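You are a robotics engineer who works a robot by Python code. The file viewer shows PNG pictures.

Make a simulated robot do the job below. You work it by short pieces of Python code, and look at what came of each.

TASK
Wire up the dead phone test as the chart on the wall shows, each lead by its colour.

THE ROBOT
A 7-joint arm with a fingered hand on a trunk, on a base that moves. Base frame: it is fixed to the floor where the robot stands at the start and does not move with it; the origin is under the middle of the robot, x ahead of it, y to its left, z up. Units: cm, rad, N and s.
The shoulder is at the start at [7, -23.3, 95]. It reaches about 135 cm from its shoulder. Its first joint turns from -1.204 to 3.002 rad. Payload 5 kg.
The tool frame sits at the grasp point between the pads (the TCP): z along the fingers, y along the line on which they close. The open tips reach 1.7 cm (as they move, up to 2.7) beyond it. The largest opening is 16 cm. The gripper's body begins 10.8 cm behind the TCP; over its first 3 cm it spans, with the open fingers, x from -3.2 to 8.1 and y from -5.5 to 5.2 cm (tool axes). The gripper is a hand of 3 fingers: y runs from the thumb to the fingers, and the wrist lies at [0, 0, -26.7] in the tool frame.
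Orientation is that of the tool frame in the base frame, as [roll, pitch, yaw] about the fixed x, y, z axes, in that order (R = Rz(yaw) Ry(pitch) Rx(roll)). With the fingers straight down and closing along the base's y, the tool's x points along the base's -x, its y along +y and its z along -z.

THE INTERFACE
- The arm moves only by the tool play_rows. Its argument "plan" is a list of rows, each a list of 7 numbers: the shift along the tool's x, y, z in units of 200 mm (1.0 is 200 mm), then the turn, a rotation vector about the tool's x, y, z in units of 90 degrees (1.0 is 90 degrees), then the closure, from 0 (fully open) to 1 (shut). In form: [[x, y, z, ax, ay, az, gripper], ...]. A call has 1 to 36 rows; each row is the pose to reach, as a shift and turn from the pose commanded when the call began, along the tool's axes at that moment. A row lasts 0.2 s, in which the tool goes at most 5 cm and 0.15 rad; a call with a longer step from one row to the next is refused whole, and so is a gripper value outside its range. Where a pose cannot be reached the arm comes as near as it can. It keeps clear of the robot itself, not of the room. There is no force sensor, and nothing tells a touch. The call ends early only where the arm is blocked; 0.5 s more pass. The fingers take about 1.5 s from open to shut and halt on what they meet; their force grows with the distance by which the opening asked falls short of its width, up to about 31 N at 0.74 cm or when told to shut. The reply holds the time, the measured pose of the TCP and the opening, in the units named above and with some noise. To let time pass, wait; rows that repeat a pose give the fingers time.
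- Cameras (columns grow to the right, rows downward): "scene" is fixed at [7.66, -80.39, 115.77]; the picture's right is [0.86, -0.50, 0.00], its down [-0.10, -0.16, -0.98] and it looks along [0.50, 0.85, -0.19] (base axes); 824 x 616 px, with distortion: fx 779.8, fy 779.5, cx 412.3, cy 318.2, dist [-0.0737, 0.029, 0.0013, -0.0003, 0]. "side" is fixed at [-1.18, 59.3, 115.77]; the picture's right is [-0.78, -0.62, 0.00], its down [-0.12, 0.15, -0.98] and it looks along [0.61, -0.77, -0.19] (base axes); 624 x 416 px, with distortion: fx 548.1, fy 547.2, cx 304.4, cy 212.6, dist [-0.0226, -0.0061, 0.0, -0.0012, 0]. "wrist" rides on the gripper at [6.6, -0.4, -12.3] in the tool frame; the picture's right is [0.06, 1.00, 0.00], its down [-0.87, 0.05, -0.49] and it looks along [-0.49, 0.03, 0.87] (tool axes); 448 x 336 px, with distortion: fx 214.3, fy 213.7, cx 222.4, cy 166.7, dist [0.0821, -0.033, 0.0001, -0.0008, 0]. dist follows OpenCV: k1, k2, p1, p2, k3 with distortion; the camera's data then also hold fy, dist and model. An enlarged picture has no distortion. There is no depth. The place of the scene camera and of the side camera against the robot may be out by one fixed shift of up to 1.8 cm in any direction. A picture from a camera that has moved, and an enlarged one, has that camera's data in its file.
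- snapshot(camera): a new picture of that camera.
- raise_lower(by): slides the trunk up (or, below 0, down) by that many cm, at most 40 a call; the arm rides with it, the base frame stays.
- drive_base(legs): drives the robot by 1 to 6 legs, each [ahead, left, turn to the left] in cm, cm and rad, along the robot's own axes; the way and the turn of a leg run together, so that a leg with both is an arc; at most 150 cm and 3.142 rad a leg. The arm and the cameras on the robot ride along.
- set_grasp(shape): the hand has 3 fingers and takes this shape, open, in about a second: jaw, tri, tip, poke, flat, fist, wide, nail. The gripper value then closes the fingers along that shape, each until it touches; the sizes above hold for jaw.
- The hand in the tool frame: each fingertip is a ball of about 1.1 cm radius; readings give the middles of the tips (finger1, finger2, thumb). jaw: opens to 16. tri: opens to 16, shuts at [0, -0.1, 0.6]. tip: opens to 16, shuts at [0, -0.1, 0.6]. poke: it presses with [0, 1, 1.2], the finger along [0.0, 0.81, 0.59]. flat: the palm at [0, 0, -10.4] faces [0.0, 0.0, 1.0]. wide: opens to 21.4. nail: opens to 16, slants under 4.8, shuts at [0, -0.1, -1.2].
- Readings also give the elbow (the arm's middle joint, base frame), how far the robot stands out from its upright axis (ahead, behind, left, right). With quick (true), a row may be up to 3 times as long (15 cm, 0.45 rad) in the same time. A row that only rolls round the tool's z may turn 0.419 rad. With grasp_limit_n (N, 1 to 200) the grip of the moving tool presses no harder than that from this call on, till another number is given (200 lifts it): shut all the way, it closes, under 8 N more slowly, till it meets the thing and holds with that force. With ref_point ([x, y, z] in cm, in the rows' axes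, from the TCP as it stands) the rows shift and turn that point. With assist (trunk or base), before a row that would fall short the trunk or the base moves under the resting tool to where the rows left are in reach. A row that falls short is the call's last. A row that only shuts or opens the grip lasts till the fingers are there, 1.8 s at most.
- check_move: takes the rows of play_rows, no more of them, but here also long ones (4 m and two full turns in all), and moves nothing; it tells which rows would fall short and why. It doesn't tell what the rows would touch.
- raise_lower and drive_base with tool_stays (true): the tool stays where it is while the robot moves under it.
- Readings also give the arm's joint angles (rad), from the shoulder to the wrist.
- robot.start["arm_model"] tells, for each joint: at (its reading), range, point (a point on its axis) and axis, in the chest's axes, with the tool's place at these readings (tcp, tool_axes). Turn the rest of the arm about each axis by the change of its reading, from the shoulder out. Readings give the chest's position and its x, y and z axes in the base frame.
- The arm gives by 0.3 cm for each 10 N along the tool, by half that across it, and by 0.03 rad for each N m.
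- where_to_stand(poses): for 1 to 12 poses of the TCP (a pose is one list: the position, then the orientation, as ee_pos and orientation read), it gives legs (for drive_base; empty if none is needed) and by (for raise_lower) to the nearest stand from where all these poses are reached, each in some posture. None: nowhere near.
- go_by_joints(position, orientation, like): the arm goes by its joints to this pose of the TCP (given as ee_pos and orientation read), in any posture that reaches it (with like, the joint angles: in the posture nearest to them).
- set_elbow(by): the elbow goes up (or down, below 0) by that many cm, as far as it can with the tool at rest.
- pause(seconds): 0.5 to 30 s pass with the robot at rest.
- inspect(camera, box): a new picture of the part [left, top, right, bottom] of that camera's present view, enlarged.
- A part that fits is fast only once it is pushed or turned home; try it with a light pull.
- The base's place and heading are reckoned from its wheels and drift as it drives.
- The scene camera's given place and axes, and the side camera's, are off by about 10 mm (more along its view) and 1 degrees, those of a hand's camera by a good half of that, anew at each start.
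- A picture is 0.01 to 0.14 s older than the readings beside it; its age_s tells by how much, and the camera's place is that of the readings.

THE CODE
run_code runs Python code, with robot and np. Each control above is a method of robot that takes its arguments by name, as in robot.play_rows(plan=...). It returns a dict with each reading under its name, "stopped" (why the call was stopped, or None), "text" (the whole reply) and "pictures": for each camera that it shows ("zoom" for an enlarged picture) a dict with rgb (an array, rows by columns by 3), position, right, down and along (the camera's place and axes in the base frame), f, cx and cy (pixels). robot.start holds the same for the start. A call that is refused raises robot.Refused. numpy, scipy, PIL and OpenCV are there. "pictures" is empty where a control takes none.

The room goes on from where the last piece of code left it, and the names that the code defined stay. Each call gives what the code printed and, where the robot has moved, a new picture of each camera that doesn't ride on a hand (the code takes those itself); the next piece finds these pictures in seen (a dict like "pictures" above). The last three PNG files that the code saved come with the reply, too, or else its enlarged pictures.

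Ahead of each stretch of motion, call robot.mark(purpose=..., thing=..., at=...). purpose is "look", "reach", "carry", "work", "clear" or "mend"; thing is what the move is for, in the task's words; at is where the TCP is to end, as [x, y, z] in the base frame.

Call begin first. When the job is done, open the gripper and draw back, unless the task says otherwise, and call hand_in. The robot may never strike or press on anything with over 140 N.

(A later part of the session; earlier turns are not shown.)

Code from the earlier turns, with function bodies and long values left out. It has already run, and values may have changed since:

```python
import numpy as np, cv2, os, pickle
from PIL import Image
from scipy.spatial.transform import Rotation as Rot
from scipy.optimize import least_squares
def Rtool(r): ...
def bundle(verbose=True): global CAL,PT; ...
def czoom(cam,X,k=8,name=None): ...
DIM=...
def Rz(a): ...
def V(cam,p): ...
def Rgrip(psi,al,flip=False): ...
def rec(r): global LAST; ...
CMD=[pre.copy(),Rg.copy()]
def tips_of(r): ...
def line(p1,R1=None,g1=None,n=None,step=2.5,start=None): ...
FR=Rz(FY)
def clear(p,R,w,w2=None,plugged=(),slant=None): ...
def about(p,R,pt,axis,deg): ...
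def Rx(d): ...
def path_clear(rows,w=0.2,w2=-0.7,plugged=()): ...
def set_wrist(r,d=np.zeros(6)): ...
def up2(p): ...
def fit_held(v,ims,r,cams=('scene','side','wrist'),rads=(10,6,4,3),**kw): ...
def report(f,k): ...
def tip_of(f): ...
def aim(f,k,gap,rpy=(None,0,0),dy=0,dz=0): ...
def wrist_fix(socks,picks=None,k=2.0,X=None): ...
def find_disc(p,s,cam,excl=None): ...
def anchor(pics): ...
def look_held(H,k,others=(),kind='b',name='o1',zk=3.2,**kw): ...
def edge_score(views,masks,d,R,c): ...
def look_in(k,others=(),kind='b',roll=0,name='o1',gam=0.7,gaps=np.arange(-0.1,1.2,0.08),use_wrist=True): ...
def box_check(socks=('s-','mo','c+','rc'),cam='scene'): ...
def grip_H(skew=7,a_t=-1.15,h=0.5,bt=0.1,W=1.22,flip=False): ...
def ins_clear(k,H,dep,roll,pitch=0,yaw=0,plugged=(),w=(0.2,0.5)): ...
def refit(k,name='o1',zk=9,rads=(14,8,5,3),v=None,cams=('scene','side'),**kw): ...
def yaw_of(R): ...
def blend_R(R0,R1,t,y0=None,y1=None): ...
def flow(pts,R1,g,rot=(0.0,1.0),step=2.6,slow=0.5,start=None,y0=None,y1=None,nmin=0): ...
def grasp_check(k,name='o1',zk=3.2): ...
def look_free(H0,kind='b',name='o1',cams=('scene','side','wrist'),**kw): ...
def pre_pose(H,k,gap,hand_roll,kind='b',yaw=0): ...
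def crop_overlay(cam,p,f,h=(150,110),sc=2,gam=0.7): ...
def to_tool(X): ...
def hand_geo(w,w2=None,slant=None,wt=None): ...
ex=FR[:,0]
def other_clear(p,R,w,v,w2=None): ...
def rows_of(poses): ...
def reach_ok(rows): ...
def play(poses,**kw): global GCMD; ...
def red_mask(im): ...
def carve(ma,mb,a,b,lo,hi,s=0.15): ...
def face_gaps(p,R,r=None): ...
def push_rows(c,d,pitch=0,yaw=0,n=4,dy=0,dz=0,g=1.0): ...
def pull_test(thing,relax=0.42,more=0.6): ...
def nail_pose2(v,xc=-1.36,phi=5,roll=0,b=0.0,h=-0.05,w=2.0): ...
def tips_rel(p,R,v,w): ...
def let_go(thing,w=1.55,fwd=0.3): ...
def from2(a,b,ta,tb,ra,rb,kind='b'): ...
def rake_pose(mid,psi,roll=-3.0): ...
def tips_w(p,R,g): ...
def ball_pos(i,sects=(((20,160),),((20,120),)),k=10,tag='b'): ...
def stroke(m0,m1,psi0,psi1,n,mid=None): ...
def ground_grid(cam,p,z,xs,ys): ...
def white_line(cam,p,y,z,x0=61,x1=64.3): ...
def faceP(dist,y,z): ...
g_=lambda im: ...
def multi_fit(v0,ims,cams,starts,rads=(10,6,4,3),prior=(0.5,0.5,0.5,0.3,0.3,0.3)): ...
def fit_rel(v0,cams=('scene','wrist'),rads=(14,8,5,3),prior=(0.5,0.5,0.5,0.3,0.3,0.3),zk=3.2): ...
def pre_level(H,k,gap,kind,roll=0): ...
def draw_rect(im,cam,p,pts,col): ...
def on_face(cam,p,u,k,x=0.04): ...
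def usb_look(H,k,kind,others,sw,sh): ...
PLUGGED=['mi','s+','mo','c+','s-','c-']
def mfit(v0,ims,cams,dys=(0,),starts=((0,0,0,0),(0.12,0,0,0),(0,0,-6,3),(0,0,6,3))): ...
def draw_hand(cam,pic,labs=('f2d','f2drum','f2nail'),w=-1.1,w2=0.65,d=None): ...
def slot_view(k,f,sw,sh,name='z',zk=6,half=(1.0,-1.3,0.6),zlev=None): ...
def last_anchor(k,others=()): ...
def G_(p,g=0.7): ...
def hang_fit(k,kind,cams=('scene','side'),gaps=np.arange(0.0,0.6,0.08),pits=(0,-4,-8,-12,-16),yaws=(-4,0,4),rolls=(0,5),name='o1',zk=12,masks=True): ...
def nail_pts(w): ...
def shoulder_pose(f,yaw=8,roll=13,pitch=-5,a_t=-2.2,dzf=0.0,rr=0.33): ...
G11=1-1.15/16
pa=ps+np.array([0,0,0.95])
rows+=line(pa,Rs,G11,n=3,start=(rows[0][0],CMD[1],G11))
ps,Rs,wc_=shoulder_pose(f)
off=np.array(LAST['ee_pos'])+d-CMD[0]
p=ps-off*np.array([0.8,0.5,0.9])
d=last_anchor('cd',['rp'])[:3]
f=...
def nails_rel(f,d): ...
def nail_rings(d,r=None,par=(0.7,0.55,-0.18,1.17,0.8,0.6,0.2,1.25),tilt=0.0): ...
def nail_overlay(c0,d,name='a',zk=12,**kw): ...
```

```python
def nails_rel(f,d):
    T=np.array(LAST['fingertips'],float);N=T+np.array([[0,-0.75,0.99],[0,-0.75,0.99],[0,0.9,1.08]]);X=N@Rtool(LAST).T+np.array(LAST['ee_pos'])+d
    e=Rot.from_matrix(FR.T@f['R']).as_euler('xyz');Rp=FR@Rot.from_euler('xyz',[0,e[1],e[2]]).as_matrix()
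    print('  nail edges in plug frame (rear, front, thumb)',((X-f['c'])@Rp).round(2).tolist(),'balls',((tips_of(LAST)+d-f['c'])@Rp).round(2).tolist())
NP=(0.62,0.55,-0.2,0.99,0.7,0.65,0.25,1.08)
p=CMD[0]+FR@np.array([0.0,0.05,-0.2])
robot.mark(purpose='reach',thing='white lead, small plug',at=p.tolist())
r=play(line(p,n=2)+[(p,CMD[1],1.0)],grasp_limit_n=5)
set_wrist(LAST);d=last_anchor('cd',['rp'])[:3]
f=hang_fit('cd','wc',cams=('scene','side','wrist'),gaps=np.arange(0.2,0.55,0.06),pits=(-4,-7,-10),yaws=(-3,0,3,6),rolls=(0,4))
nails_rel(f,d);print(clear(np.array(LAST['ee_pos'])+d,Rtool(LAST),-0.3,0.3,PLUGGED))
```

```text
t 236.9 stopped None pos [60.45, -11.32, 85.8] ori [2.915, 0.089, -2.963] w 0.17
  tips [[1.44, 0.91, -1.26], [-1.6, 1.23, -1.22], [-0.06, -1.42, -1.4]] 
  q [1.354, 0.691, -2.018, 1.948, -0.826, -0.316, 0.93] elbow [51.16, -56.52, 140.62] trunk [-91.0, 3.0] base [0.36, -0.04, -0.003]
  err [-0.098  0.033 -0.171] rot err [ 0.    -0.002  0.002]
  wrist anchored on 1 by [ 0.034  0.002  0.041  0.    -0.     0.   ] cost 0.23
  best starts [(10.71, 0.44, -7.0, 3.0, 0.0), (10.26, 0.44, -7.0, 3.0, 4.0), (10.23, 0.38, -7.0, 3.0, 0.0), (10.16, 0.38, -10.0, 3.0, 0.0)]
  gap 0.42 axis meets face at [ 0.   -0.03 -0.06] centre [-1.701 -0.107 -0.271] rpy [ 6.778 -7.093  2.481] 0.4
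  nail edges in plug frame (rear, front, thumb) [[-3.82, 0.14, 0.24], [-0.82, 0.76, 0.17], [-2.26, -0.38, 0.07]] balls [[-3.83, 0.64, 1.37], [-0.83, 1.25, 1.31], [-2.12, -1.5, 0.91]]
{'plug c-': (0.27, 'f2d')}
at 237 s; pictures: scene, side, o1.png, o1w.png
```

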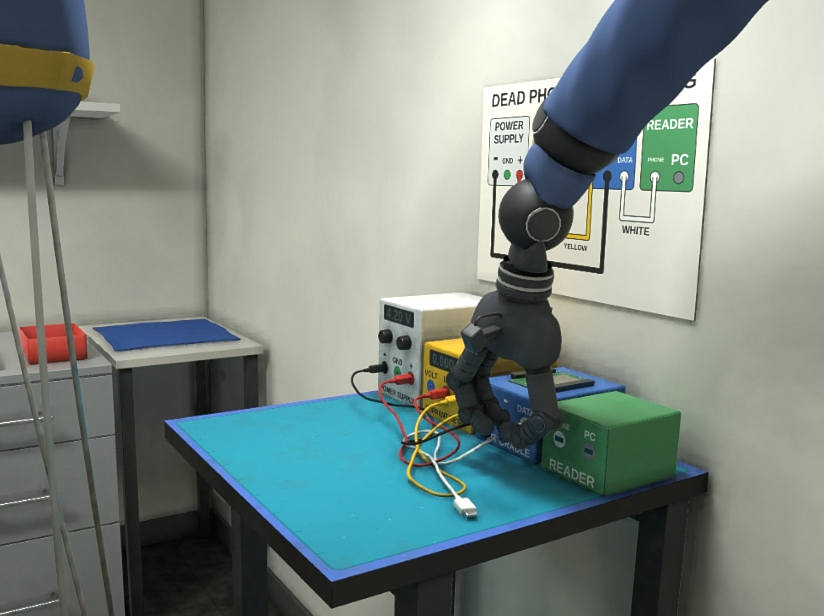

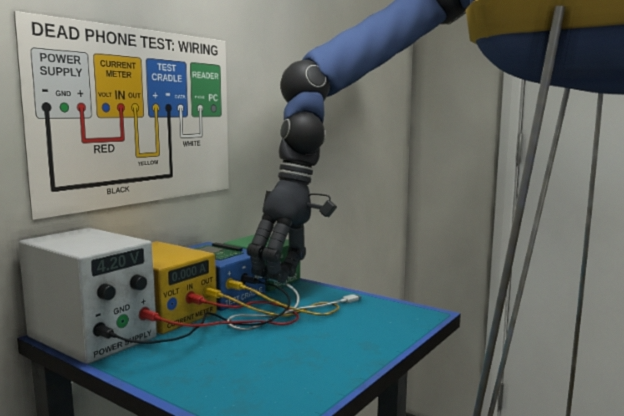

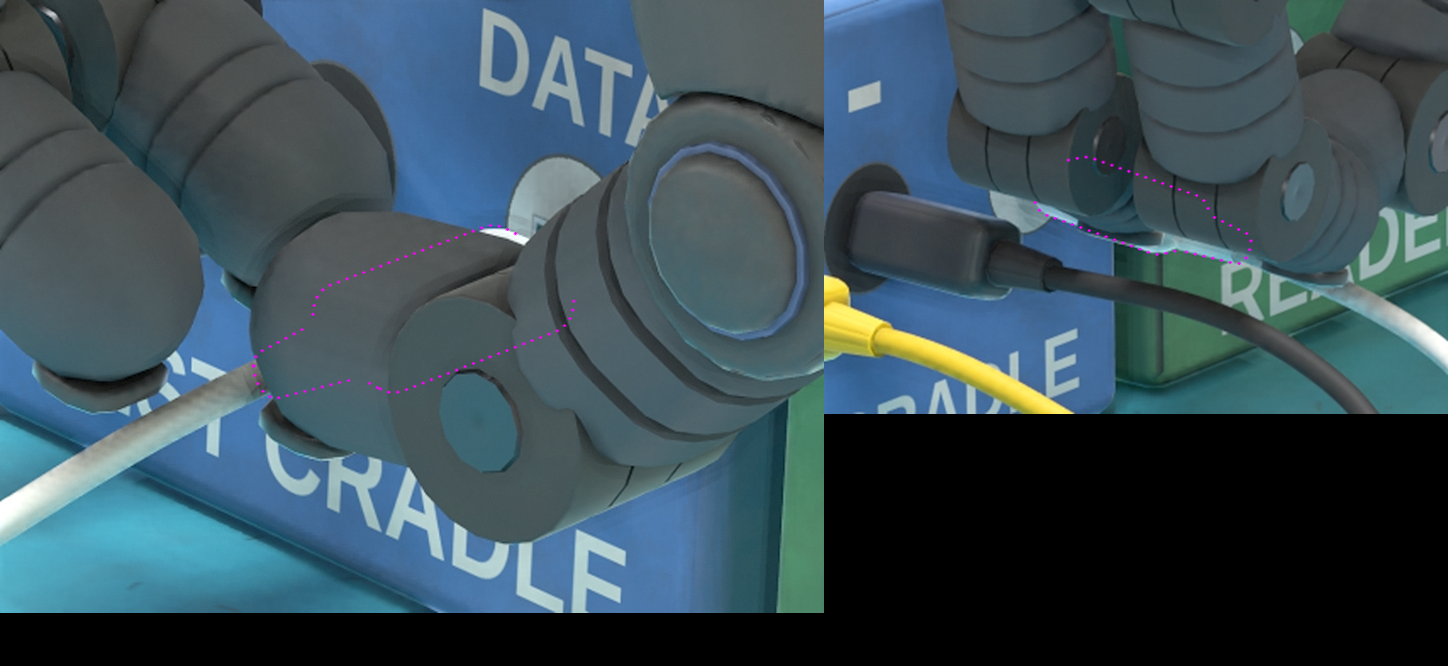

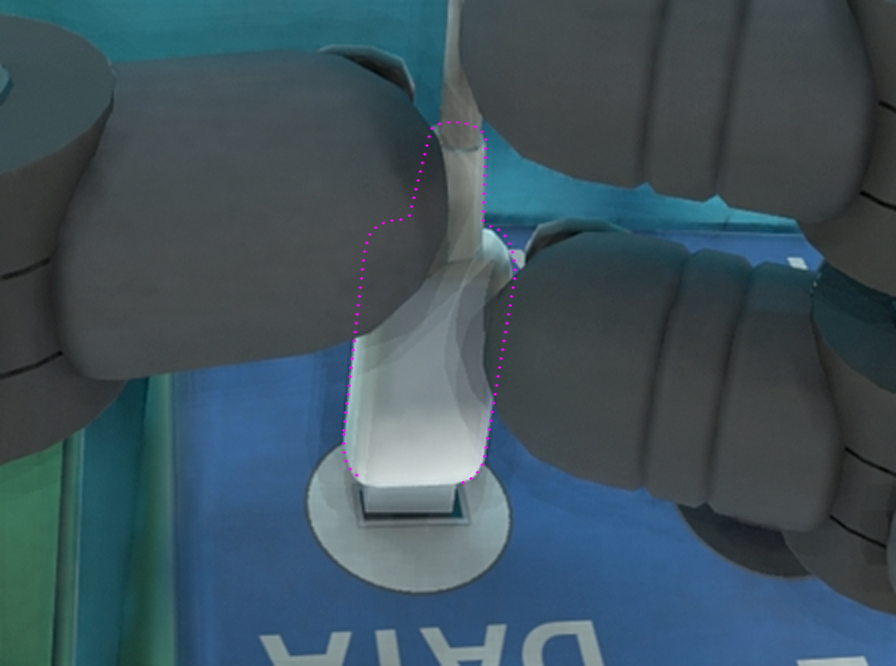

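```python
cn=f['c']+f['R']@np.array([-0.8,0.66,0.0])
rows=[]
for s in (0.25,0.5,0.75,1.0):
    p,R=about(CMD[0],CMD[1],cn,FR[:,0],2.0*s);rows.append((p+FR@np.array([0.75,0.05,0.2])*s,R,1.0))
print(path_clear(rows,-0.3,0.3,PLUGGED))
robot.mark(purpose='work',thing='white lead, small plug into cradle DATA',at=rows[-1][0].tolist())
r=play(rows,grasp_limit_n=5)
set_wrist(LAST);d=last_anchor('cd',['rp'])[:3]
f=hang_fit('cd','wc',cams=('scene','side','wrist'),gaps=np.arange(-0.04,0.55,0.06),pits=(0,-4,-7,-10),yaws=(-3,0,3,6),rolls=(0,4))
nails_rel(f,d);print(clear(np.array(LAST['ee_pos'])+d,Rtool(LAST),-0.3,0.3,PLUGGED));im=slot_view('cd',f,0.96,0.36)
```

```text
({'plug c-': (0.38, 'f2d'), 'cradle': (1.01, 'f2d'), 'reader': (1.13, 'tdrum')}, np.float64(0.19342392738974534), np.float64(0.008726646259971644))
t 238.1 stopped None pos [60.84, -11.19, 86.14] ori [2.883, 0.088, -2.969] w 0.06
  tips [[1.58, 0.83, -1.3], [-1.48, 1.23, -1.08], [0.0, -1.27, -1.3]] 
  q [1.347, 0.709, -2.007, 1.937, -0.803, -0.284, 0.904] elbow [50.13, -57.46, 140.68] trunk [-91.0, 3.0] base [0.35, -0.04, -0.003]
  err [-0.455  0.076 -0.011] rot err [-0.004  0.003 -0.001]
  wrist anchored on 1 by [-0.014 -0.174 -0.091  0.     0.    -0.   ] cost 3.09
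  best starts [(11.5, 0.38, -7.0, 0.0, 0.0), (11.4, 0.32, -7.0, 0.0, 0.0), (11.29, 0.38, -7.0, 0.0, 4.0), (11.22, 0.32, -7.0, 0.0, 4.0)]
  gap 0.37 axis meets face at [ 0.   -0.01 -0.04] centre [-1.655 -0.025 -0.228] rpy [ 4.033 -6.569  0.44 ] 0.49
  nail edges in plug frame (rear, front, thumb) [[-3.64, -0.24, 0.36], [-0.66, 0.59, 0.17], [-2.03, -0.45, 0.11]] balls [[-3.67, 0.21, 1.51], [-0.69, 1.04, 1.33], [-1.86, -1.59, 0.9]]
{'cradle': (1.48, 'f2d'), 'plug c-': (0.48, 'f2d')}
at 238 s; pictures: scene, side, o1.png, o1w.png, z.png
```

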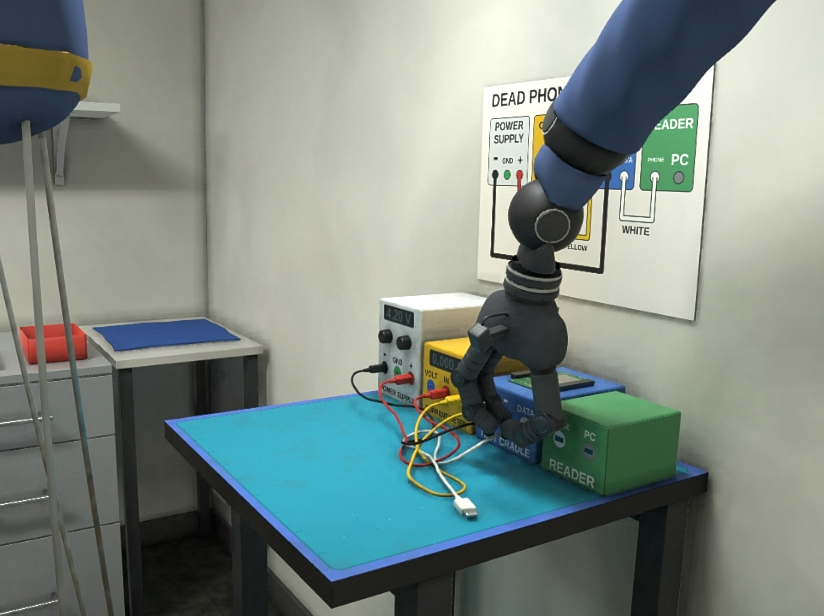

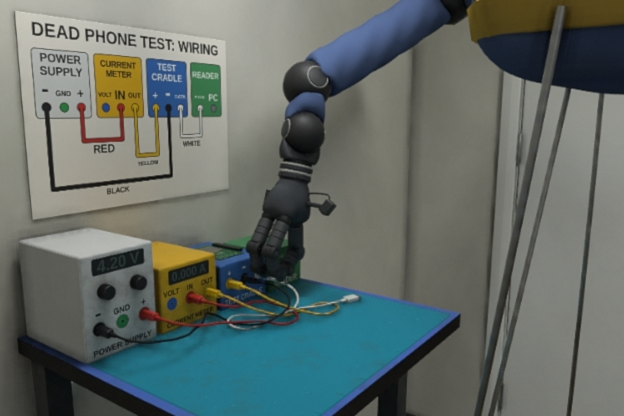

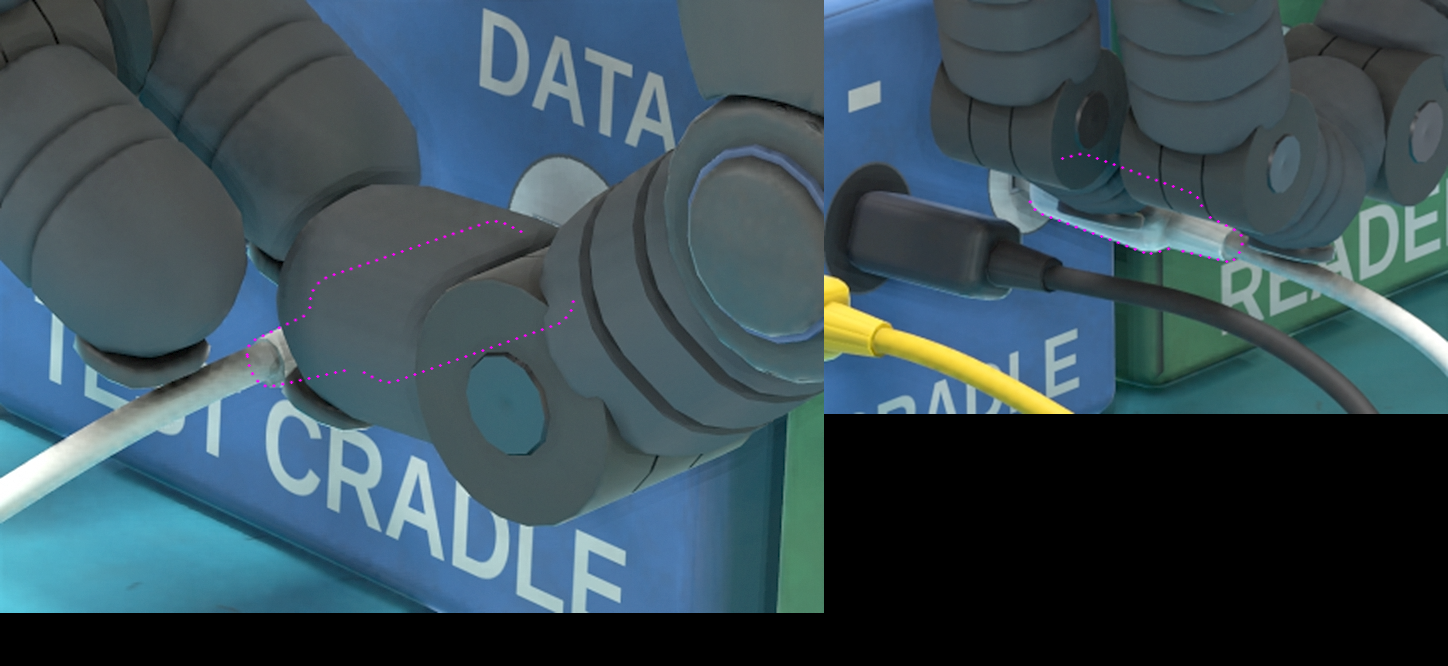

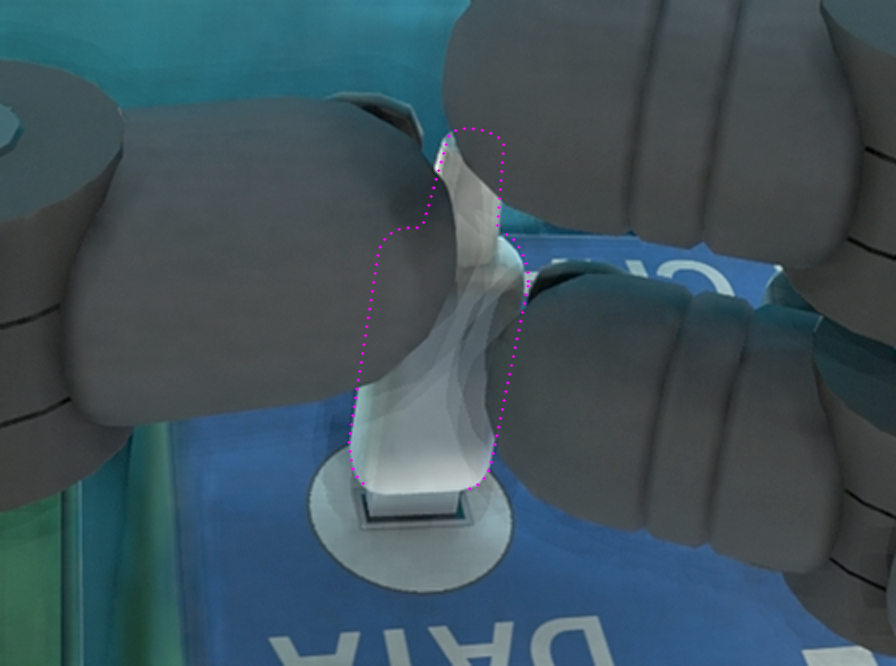

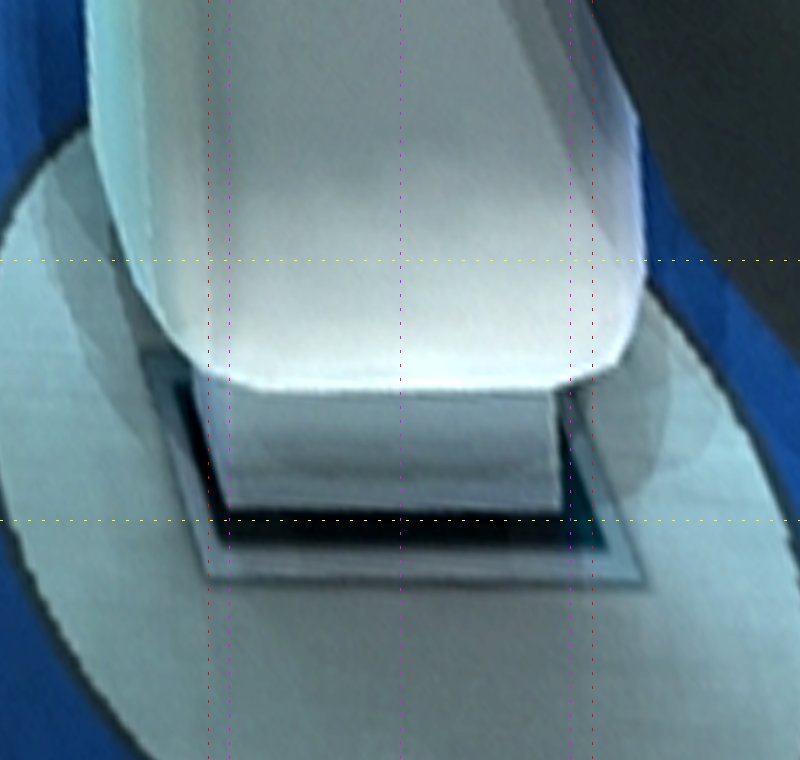

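```python
rows=[]
for s in (0.25,0.5,0.75,1.0):
    p,R=about(CMD[0],CMD[1],PT['cd'],FR[:,1],5.5*s);rows.append((p+FR@np.array([-0.15*min(1,2*s),0.0,0.0]),R,1.0))
print((rows[-1][0]-CMD[0])@FR,path_clear(rows,-0.3,0.3,PLUGGED))
robot.mark(purpose='work',thing='white lead, small plug into cradle DATA',at=rows[-1][0].tolist())
r=play(rows,grasp_limit_n=7)
def usb_state(k='cd',kind='wc',others=('rp',),sw=0.96,sh=0.36,gaps=np.arange(-0.04,0.55,0.06)):
    global d,f
    set_wrist(LAST);d=last_anchor(k,others)[:3]
    f=hang_fit(k,kind,cams=('scene','side','wrist'),gaps=gaps,pits=(3,0,-3,-7),yaws=(-3,0,3),rolls=(0,4))
    nails_rel(f,d);print(clear(np.array(LAST['ee_pos'])+d,Rtool(LAST),-0.3,0.3,PLUGGED));slot_view(k,f,sw,sh)
usb_state()
```

```text
[-0.17   0.     0.313] ({'cradle': (1.04, 'f2d'), 'reader': (1.0, 'tdrum'), 'plug c-': (0.56, 'f2d')}, np.float64(0.11387254869897695), np.float64(0.023998277214922068))
t 239.4 stopped None pos [60.86, -11.31, 86.61] ori [2.87, 0.0, -2.971] w 0.03
  tips [[1.58, 0.83, -1.3], [-1.48, 1.23, -1.08], [0.0, -1.27, -1.3]] 
  q [1.377, 0.688, -2.011, 1.902, -0.848, -0.171, 0.941] elbow [51.3, -56.62, 141.57] trunk [-91.0, 3.0] base [0.36, -0.04, -0.003]
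  err [-0.265 -0.038  0.146] rot err [-0.002 -0.004 -0.002]
  wrist anchored on 1 by [-0.07  -0.131 -0.117 -0.     0.    -0.   ] cost 2.86
  best starts [(10.44, 0.38, 0.0, 3.0, 0.0), (10.2, 0.38, 0.0, 3.0, 4.0), (10.17, 0.32, 0.0, 3.0, 0.0), (9.8, 0.44, 0.0, 3.0, 0.0)]
  gap 0.33 axis meets face at [ 0.   -0.01 -0.04] centre [-1.632 -0.052 -0.05 ] rpy [ 6.039 -0.43   1.642] 0.58
  nail edges in plug frame (rear, front, thumb) [[-3.7, -0.21, 0.37], [-0.7, 0.55, 0.24], [-2.09, -0.45, 0.15]] balls [[-3.74, 0.24, 1.53], [-0.74, 1.01, 1.4], [-1.96, -1.6, 0.95]]
{'cradle': (1.38, 'f2d'), 'reader': (1.37, 'tdrum'), 'plug c-': (0.8, 'f2d')}
at 239 s; pictures: scene, side, o1.png, o1w.png, z.png
```

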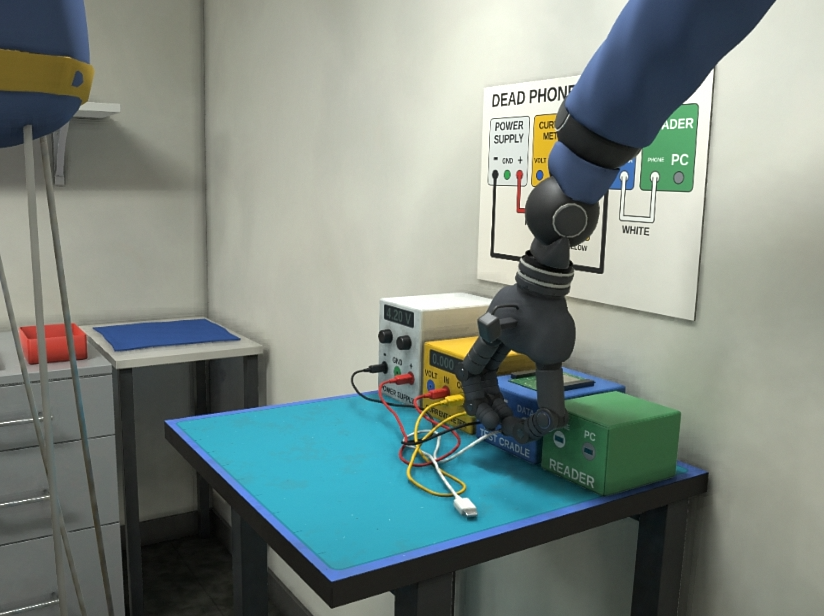

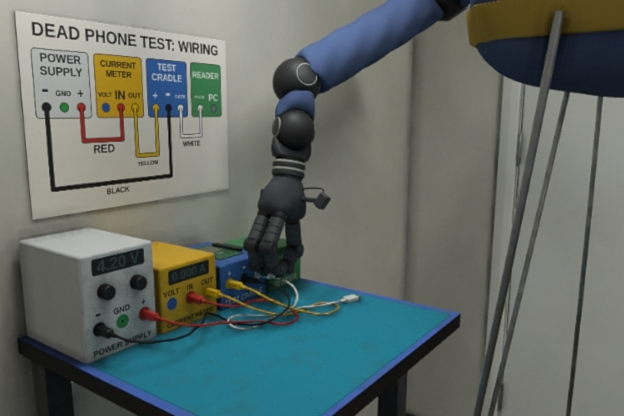

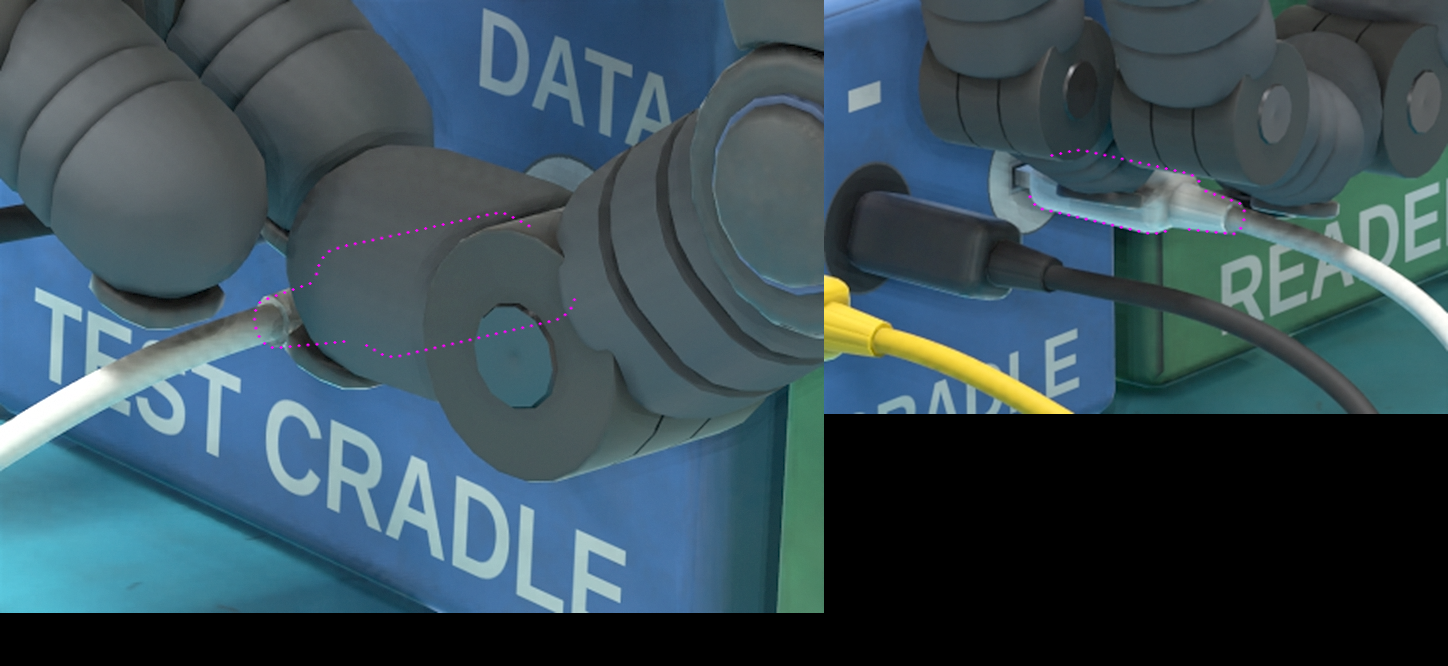

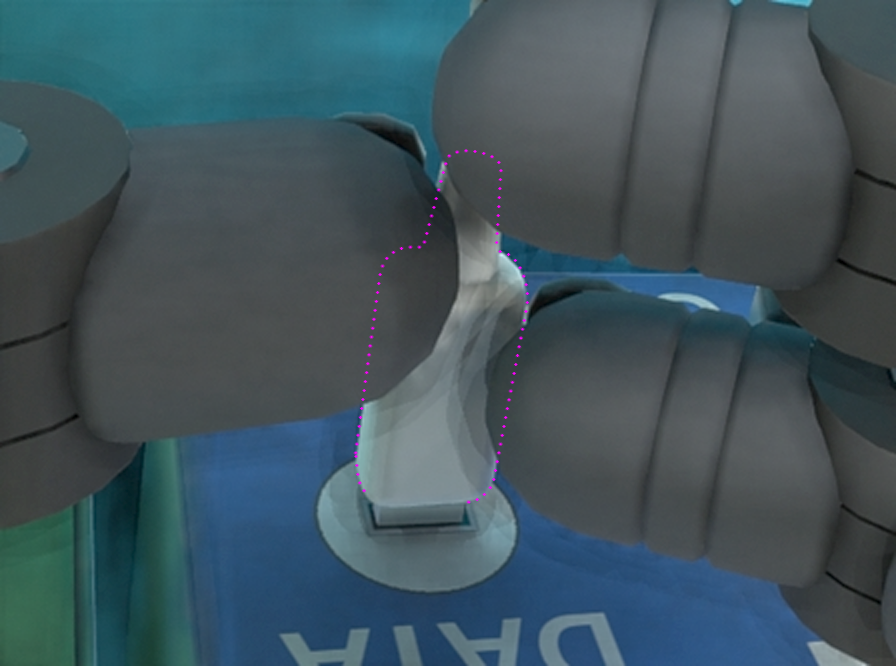

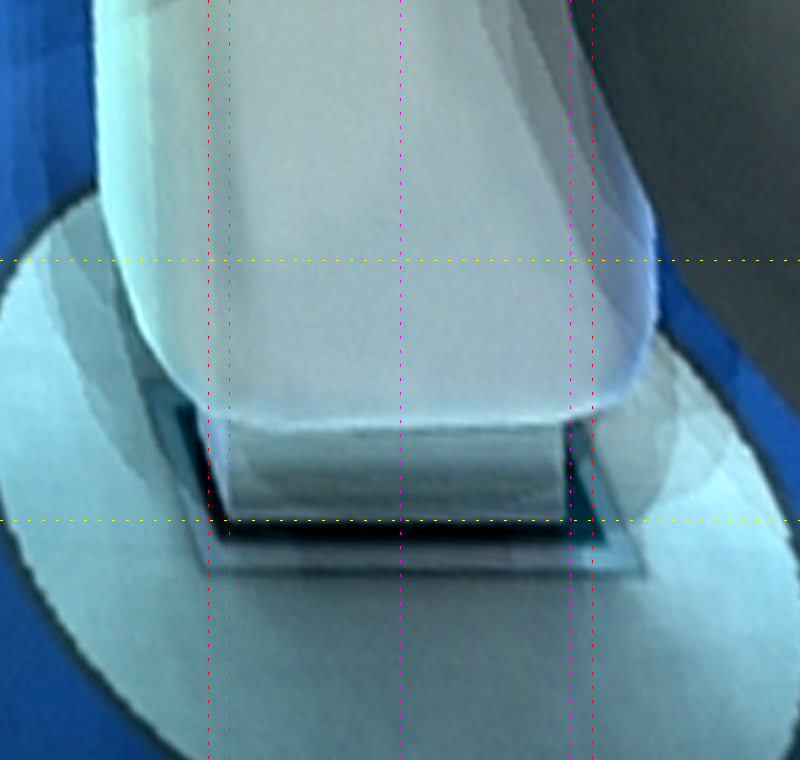

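```python
rows=push_rows(tip_of(f),0.58,n=4,dy=0.05,dz=-0.04)
robot.mark(purpose='work',thing='white lead, small plug into cradle DATA',at=rows[-1][0].tolist())
r=play(rows,grasp_limit_n=7)
usb_state()
```

```text
t 240.5 stopped None pos [61.24, -11.36, 86.18] ori [2.871, -0.006, -2.97] w 0.03
  tips [[1.58, 0.83, -1.3], [-1.48, 1.23, -1.08], [0.0, -1.27, -1.3]] 
  q [1.374, 0.682, -2.009, 1.888, -0.85, -0.159, 0.935] elbow [51.55, -55.94, 141.12] trunk [-91.0, 3.0] base [0.35, -0.04, -0.003]
  err [-0.463 -0.159 -0.244] rot err [-0.005  0.002 -0.001]
  wrist anchored on 1 by [-0.    -0.006 -0.003  0.     0.    -0.   ] cost 0.0
  best starts [(10.37, 0.08, -3.0, 3.0, 0.0), (9.71, 0.08, -3.0, 3.0, 4.0), (8.92, 0.02, -3.0, 3.0, 0.0), (8.85, 0.08, 0.0, 3.0, 0.0)]
  gap 0.05 axis meets face at [0.   0.03 0.05] centre [-1.346 -0.057 -0.056] rpy [-16.358  -4.576   3.629] 0.55
  nail edges in plug frame (rear, front, thumb) [[-3.52, -0.03, 0.33], [-0.52, 0.63, -0.04], [-1.94, -0.33, -0.02]] balls [[-3.45, 0.43, 1.48], [-0.45, 1.09, 1.11], [-1.79, -1.48, 0.77]]
{'cradle': (0.92, 'f2d'), 'reader': (0.89, 'tdrum'), 'plug c-': (0.5, 'f2d')}
at 240 s; pictures: scene, side, o1.png, o1w.png, z.png
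```

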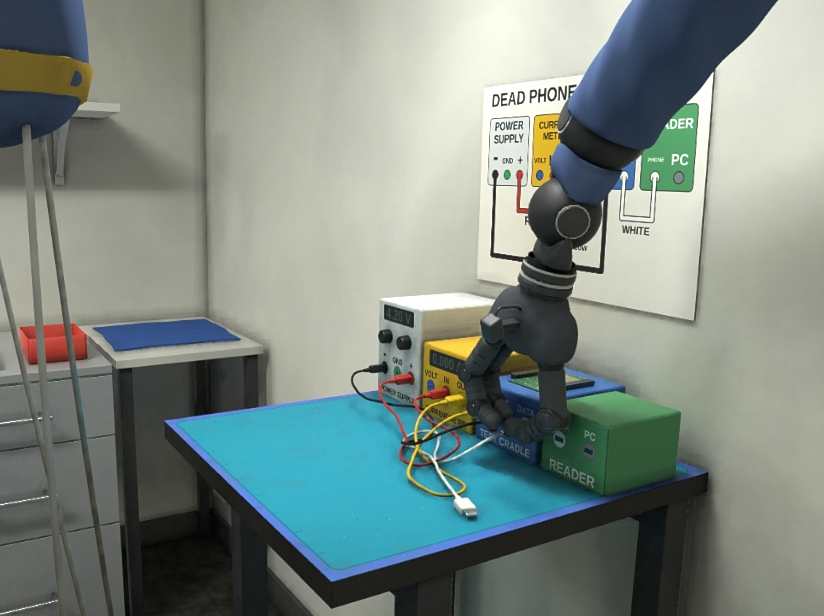

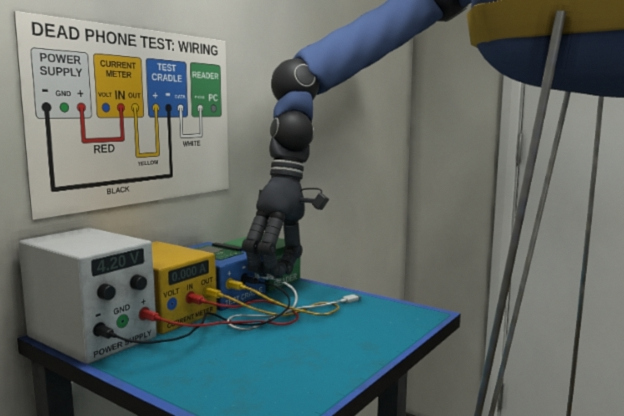

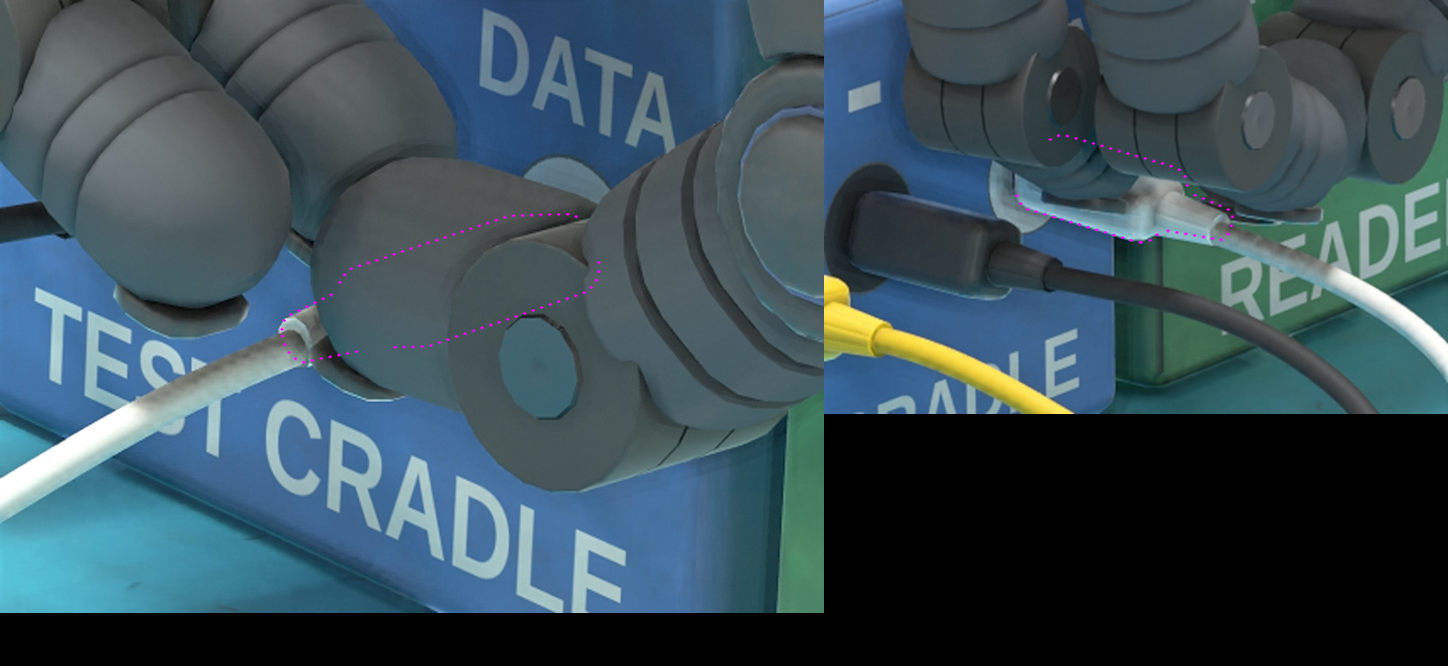

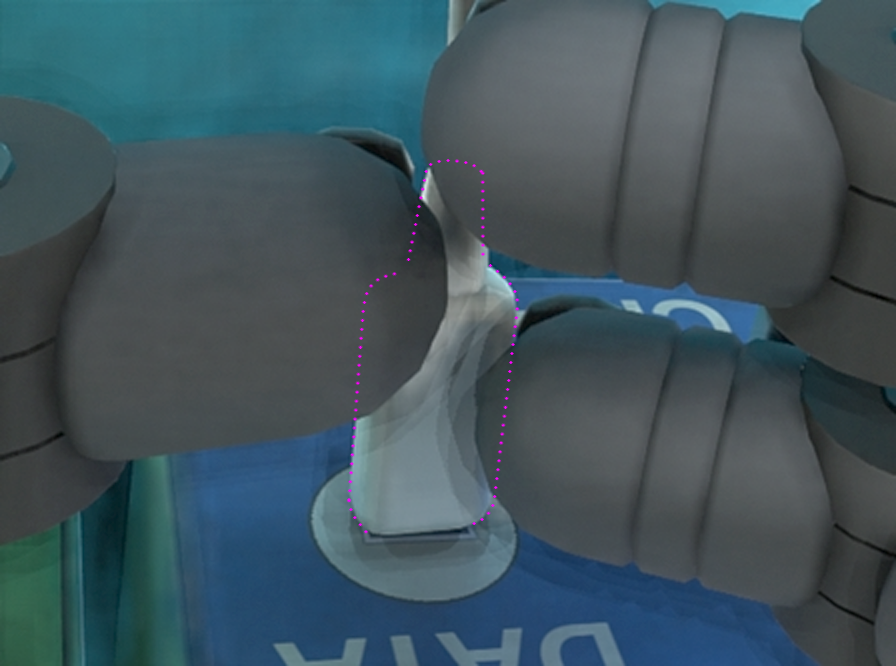

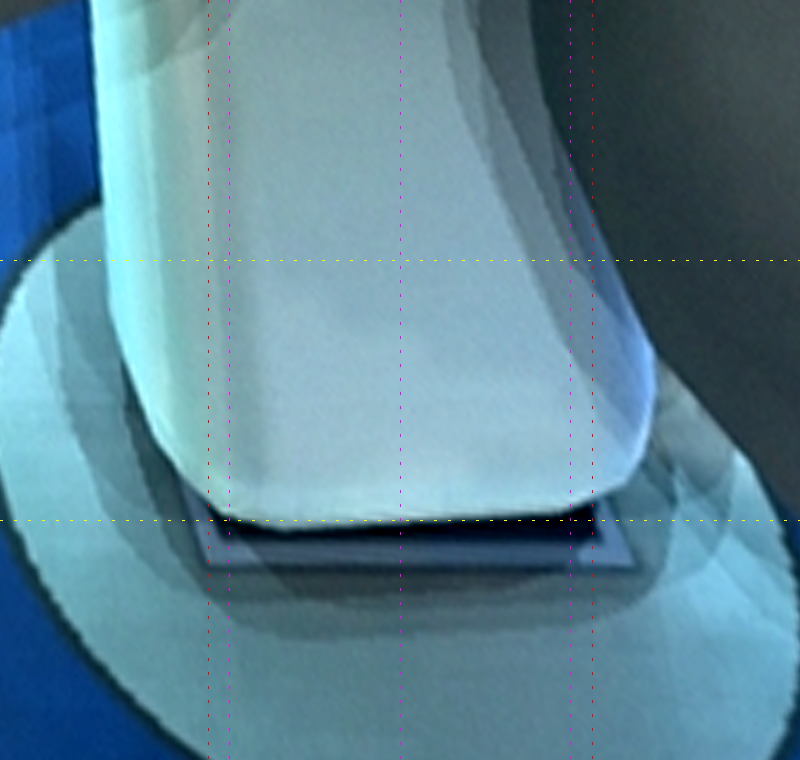

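```python
rows=push_rows(PT['cd'],0.16,n=3,dy=0.17,dz=0.16)
robot.mark(purpose='work',thing='white lead, small plug into cradle DATA',at=rows[-1][0].tolist())
r=play(rows,grasp_limit_n=7)
usb_state(gaps=np.arange(-0.1,0.2,0.04))
```

```text
t 241.3 stopped None pos [61.27, -11.26, 86.41] ori [2.871, -0.009, -2.973] w 0.03
  tips [[1.58, 0.83, -1.3], [-1.48, 1.23, -1.08], [0.0, -1.27, -1.3]] 
  q [1.375, 0.681, -2.005, 1.887, -0.855, -0.155, 0.942] elbow [51.6, -56.0, 141.6] trunk [-91.0, 3.0] base [0.35, -0.04, -0.003]
  err [-0.586 -0.235 -0.174] rot err [-0.005  0.005 -0.004]
  wrist anchored on 1 by [-0.054 -0.003 -0.049 -0.     0.    -0.   ] cost 0.42
  best starts [(11.23, 0.02, -3.0, 0.0, 0.0), (11.17, 0.02, -3.0, 0.0, 4.0), (11.07, -0.02, -3.0, 0.0, 4.0), (10.92, -0.02, -3.0, 0.0, 0.0)]
  gap -0.00 axis meets face at [0.   0.03 0.  ] centre [-1.296  0.038 -0.058] rpy [ 1.395 -2.613 -0.225] 0.44
  nail edges in plug frame (rear, front, thumb) [[-3.58, -0.26, 0.4], [-0.62, 0.6, 0.13], [-1.97, -0.45, 0.1]] balls [[-3.58, 0.2, 1.55], [-0.62, 1.05, 1.29], [-1.77, -1.59, 0.89]]
{'cradle': (0.93, 'f2d'), 'reader': (0.93, 'tdrum'), 'plug c-': (0.58, 'f2d')}
at 241 s; pictures: scene, side, o1.png, o1w.png, z.png
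```

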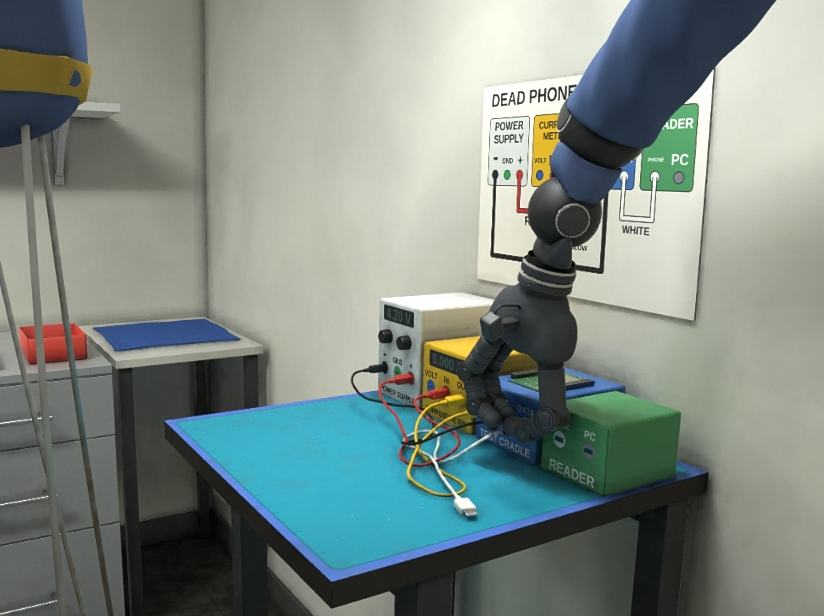

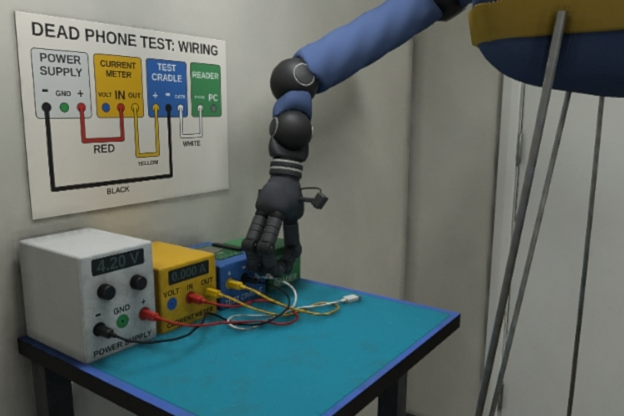

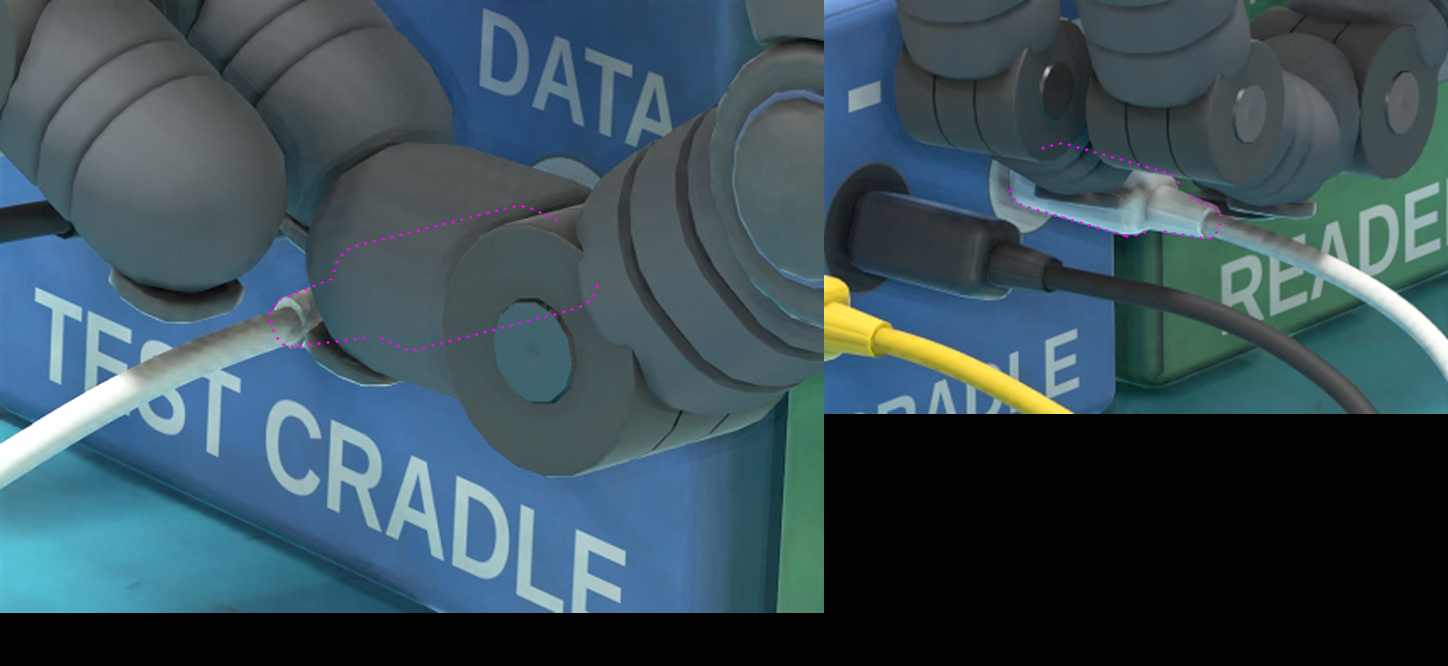

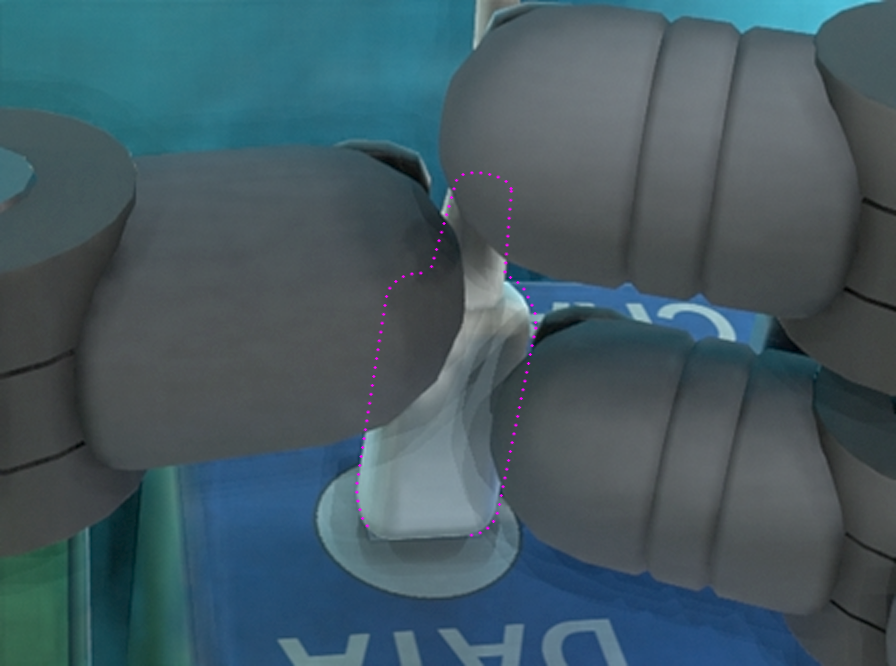

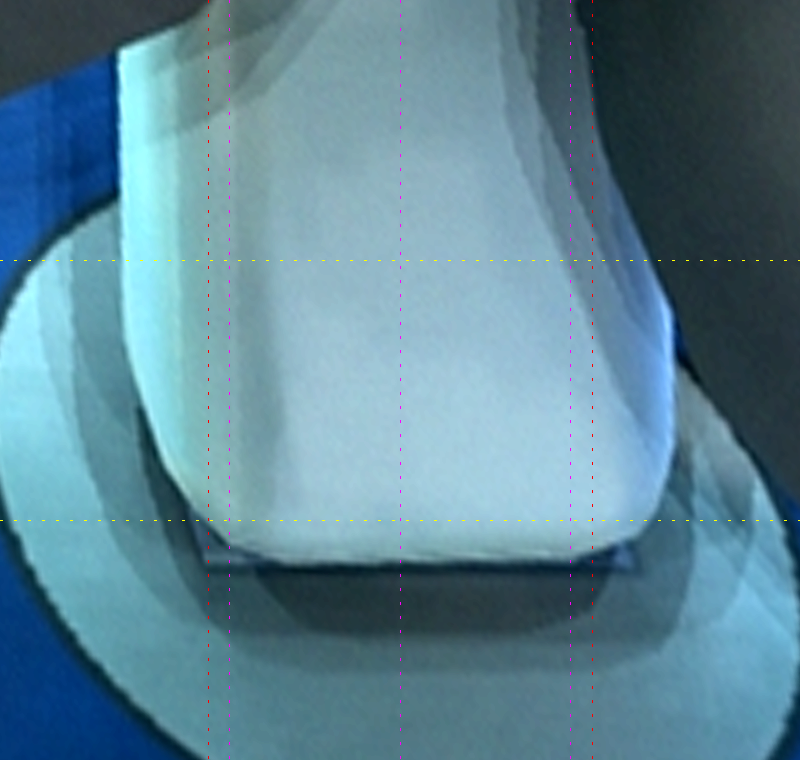

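```python
p0,R0=CMD[0].copy(),CMD[1].copy()
rows=[(p0+FR@np.array([-x,-0.12*min(1,x/0.55),-0.04]),R0,1.0) for x in (0.28,0.55,0.8,1.05)]
robot.mark(purpose='work',thing='white lead, small plug: light pull',at=rows[-1][0].tolist())
r=play(rows,grasp_limit_n=4)
usb_state(gaps=np.arange(-0.1,0.4,0.04))
```

```text
t 242.6 stopped None pos [60.69, -11.11, 86.49] ori [2.869, -0.001, -2.97] w 0.03
  tips [[1.54, 0.92, -1.36], [-1.51, 1.12, -1.13], [0.0, -1.11, -1.38]] 
  q [1.372, 0.689, -2.004, 1.906, -0.852, -0.173, 0.941] elbow [51.19, -56.19, 141.43] trunk [-91.0, 3.0] base [0.37, -0.04, -0.003]
  err [-0.122  0.073 -0.054] rot err [-0.002 -0.002 -0.001]
  wrist anchored on 1 by [ 0.066 -0.118  0.018  0.    -0.    -0.   ] cost 1.48
  best starts [(11.05, -0.02, 0.0, 0.0, 0.0), (10.87, 0.02, 0.0, 0.0, 0.0), (10.83, -0.02, 0.0, 0.0, 4.0), (10.65, 0.02, 0.0, 0.0, 4.0)]
  gap 0.02 axis meets face at [0.   0.03 0.  ] centre [-1.317 -0.024 -0.031] rpy [ 2.302 -1.358  2.402] 0.51
  nail edges in plug frame (rear, front, thumb) [[-3.99, 0.11, 0.52], [-0.98, 0.65, 0.28], [-2.43, -0.09, 0.31]] balls [[-4.0, 0.56, 1.67], [-1.0, 1.1, 1.43], [-2.3, -1.24, 1.1]]
{'cradle': (1.41, 'f2d'), 'reader': (1.38, 'tdrum'), 'plug c-': (0.7, 'f2d')}
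at 243 s; pictures: scene, side, o1.png, o1w.png, z.png
```

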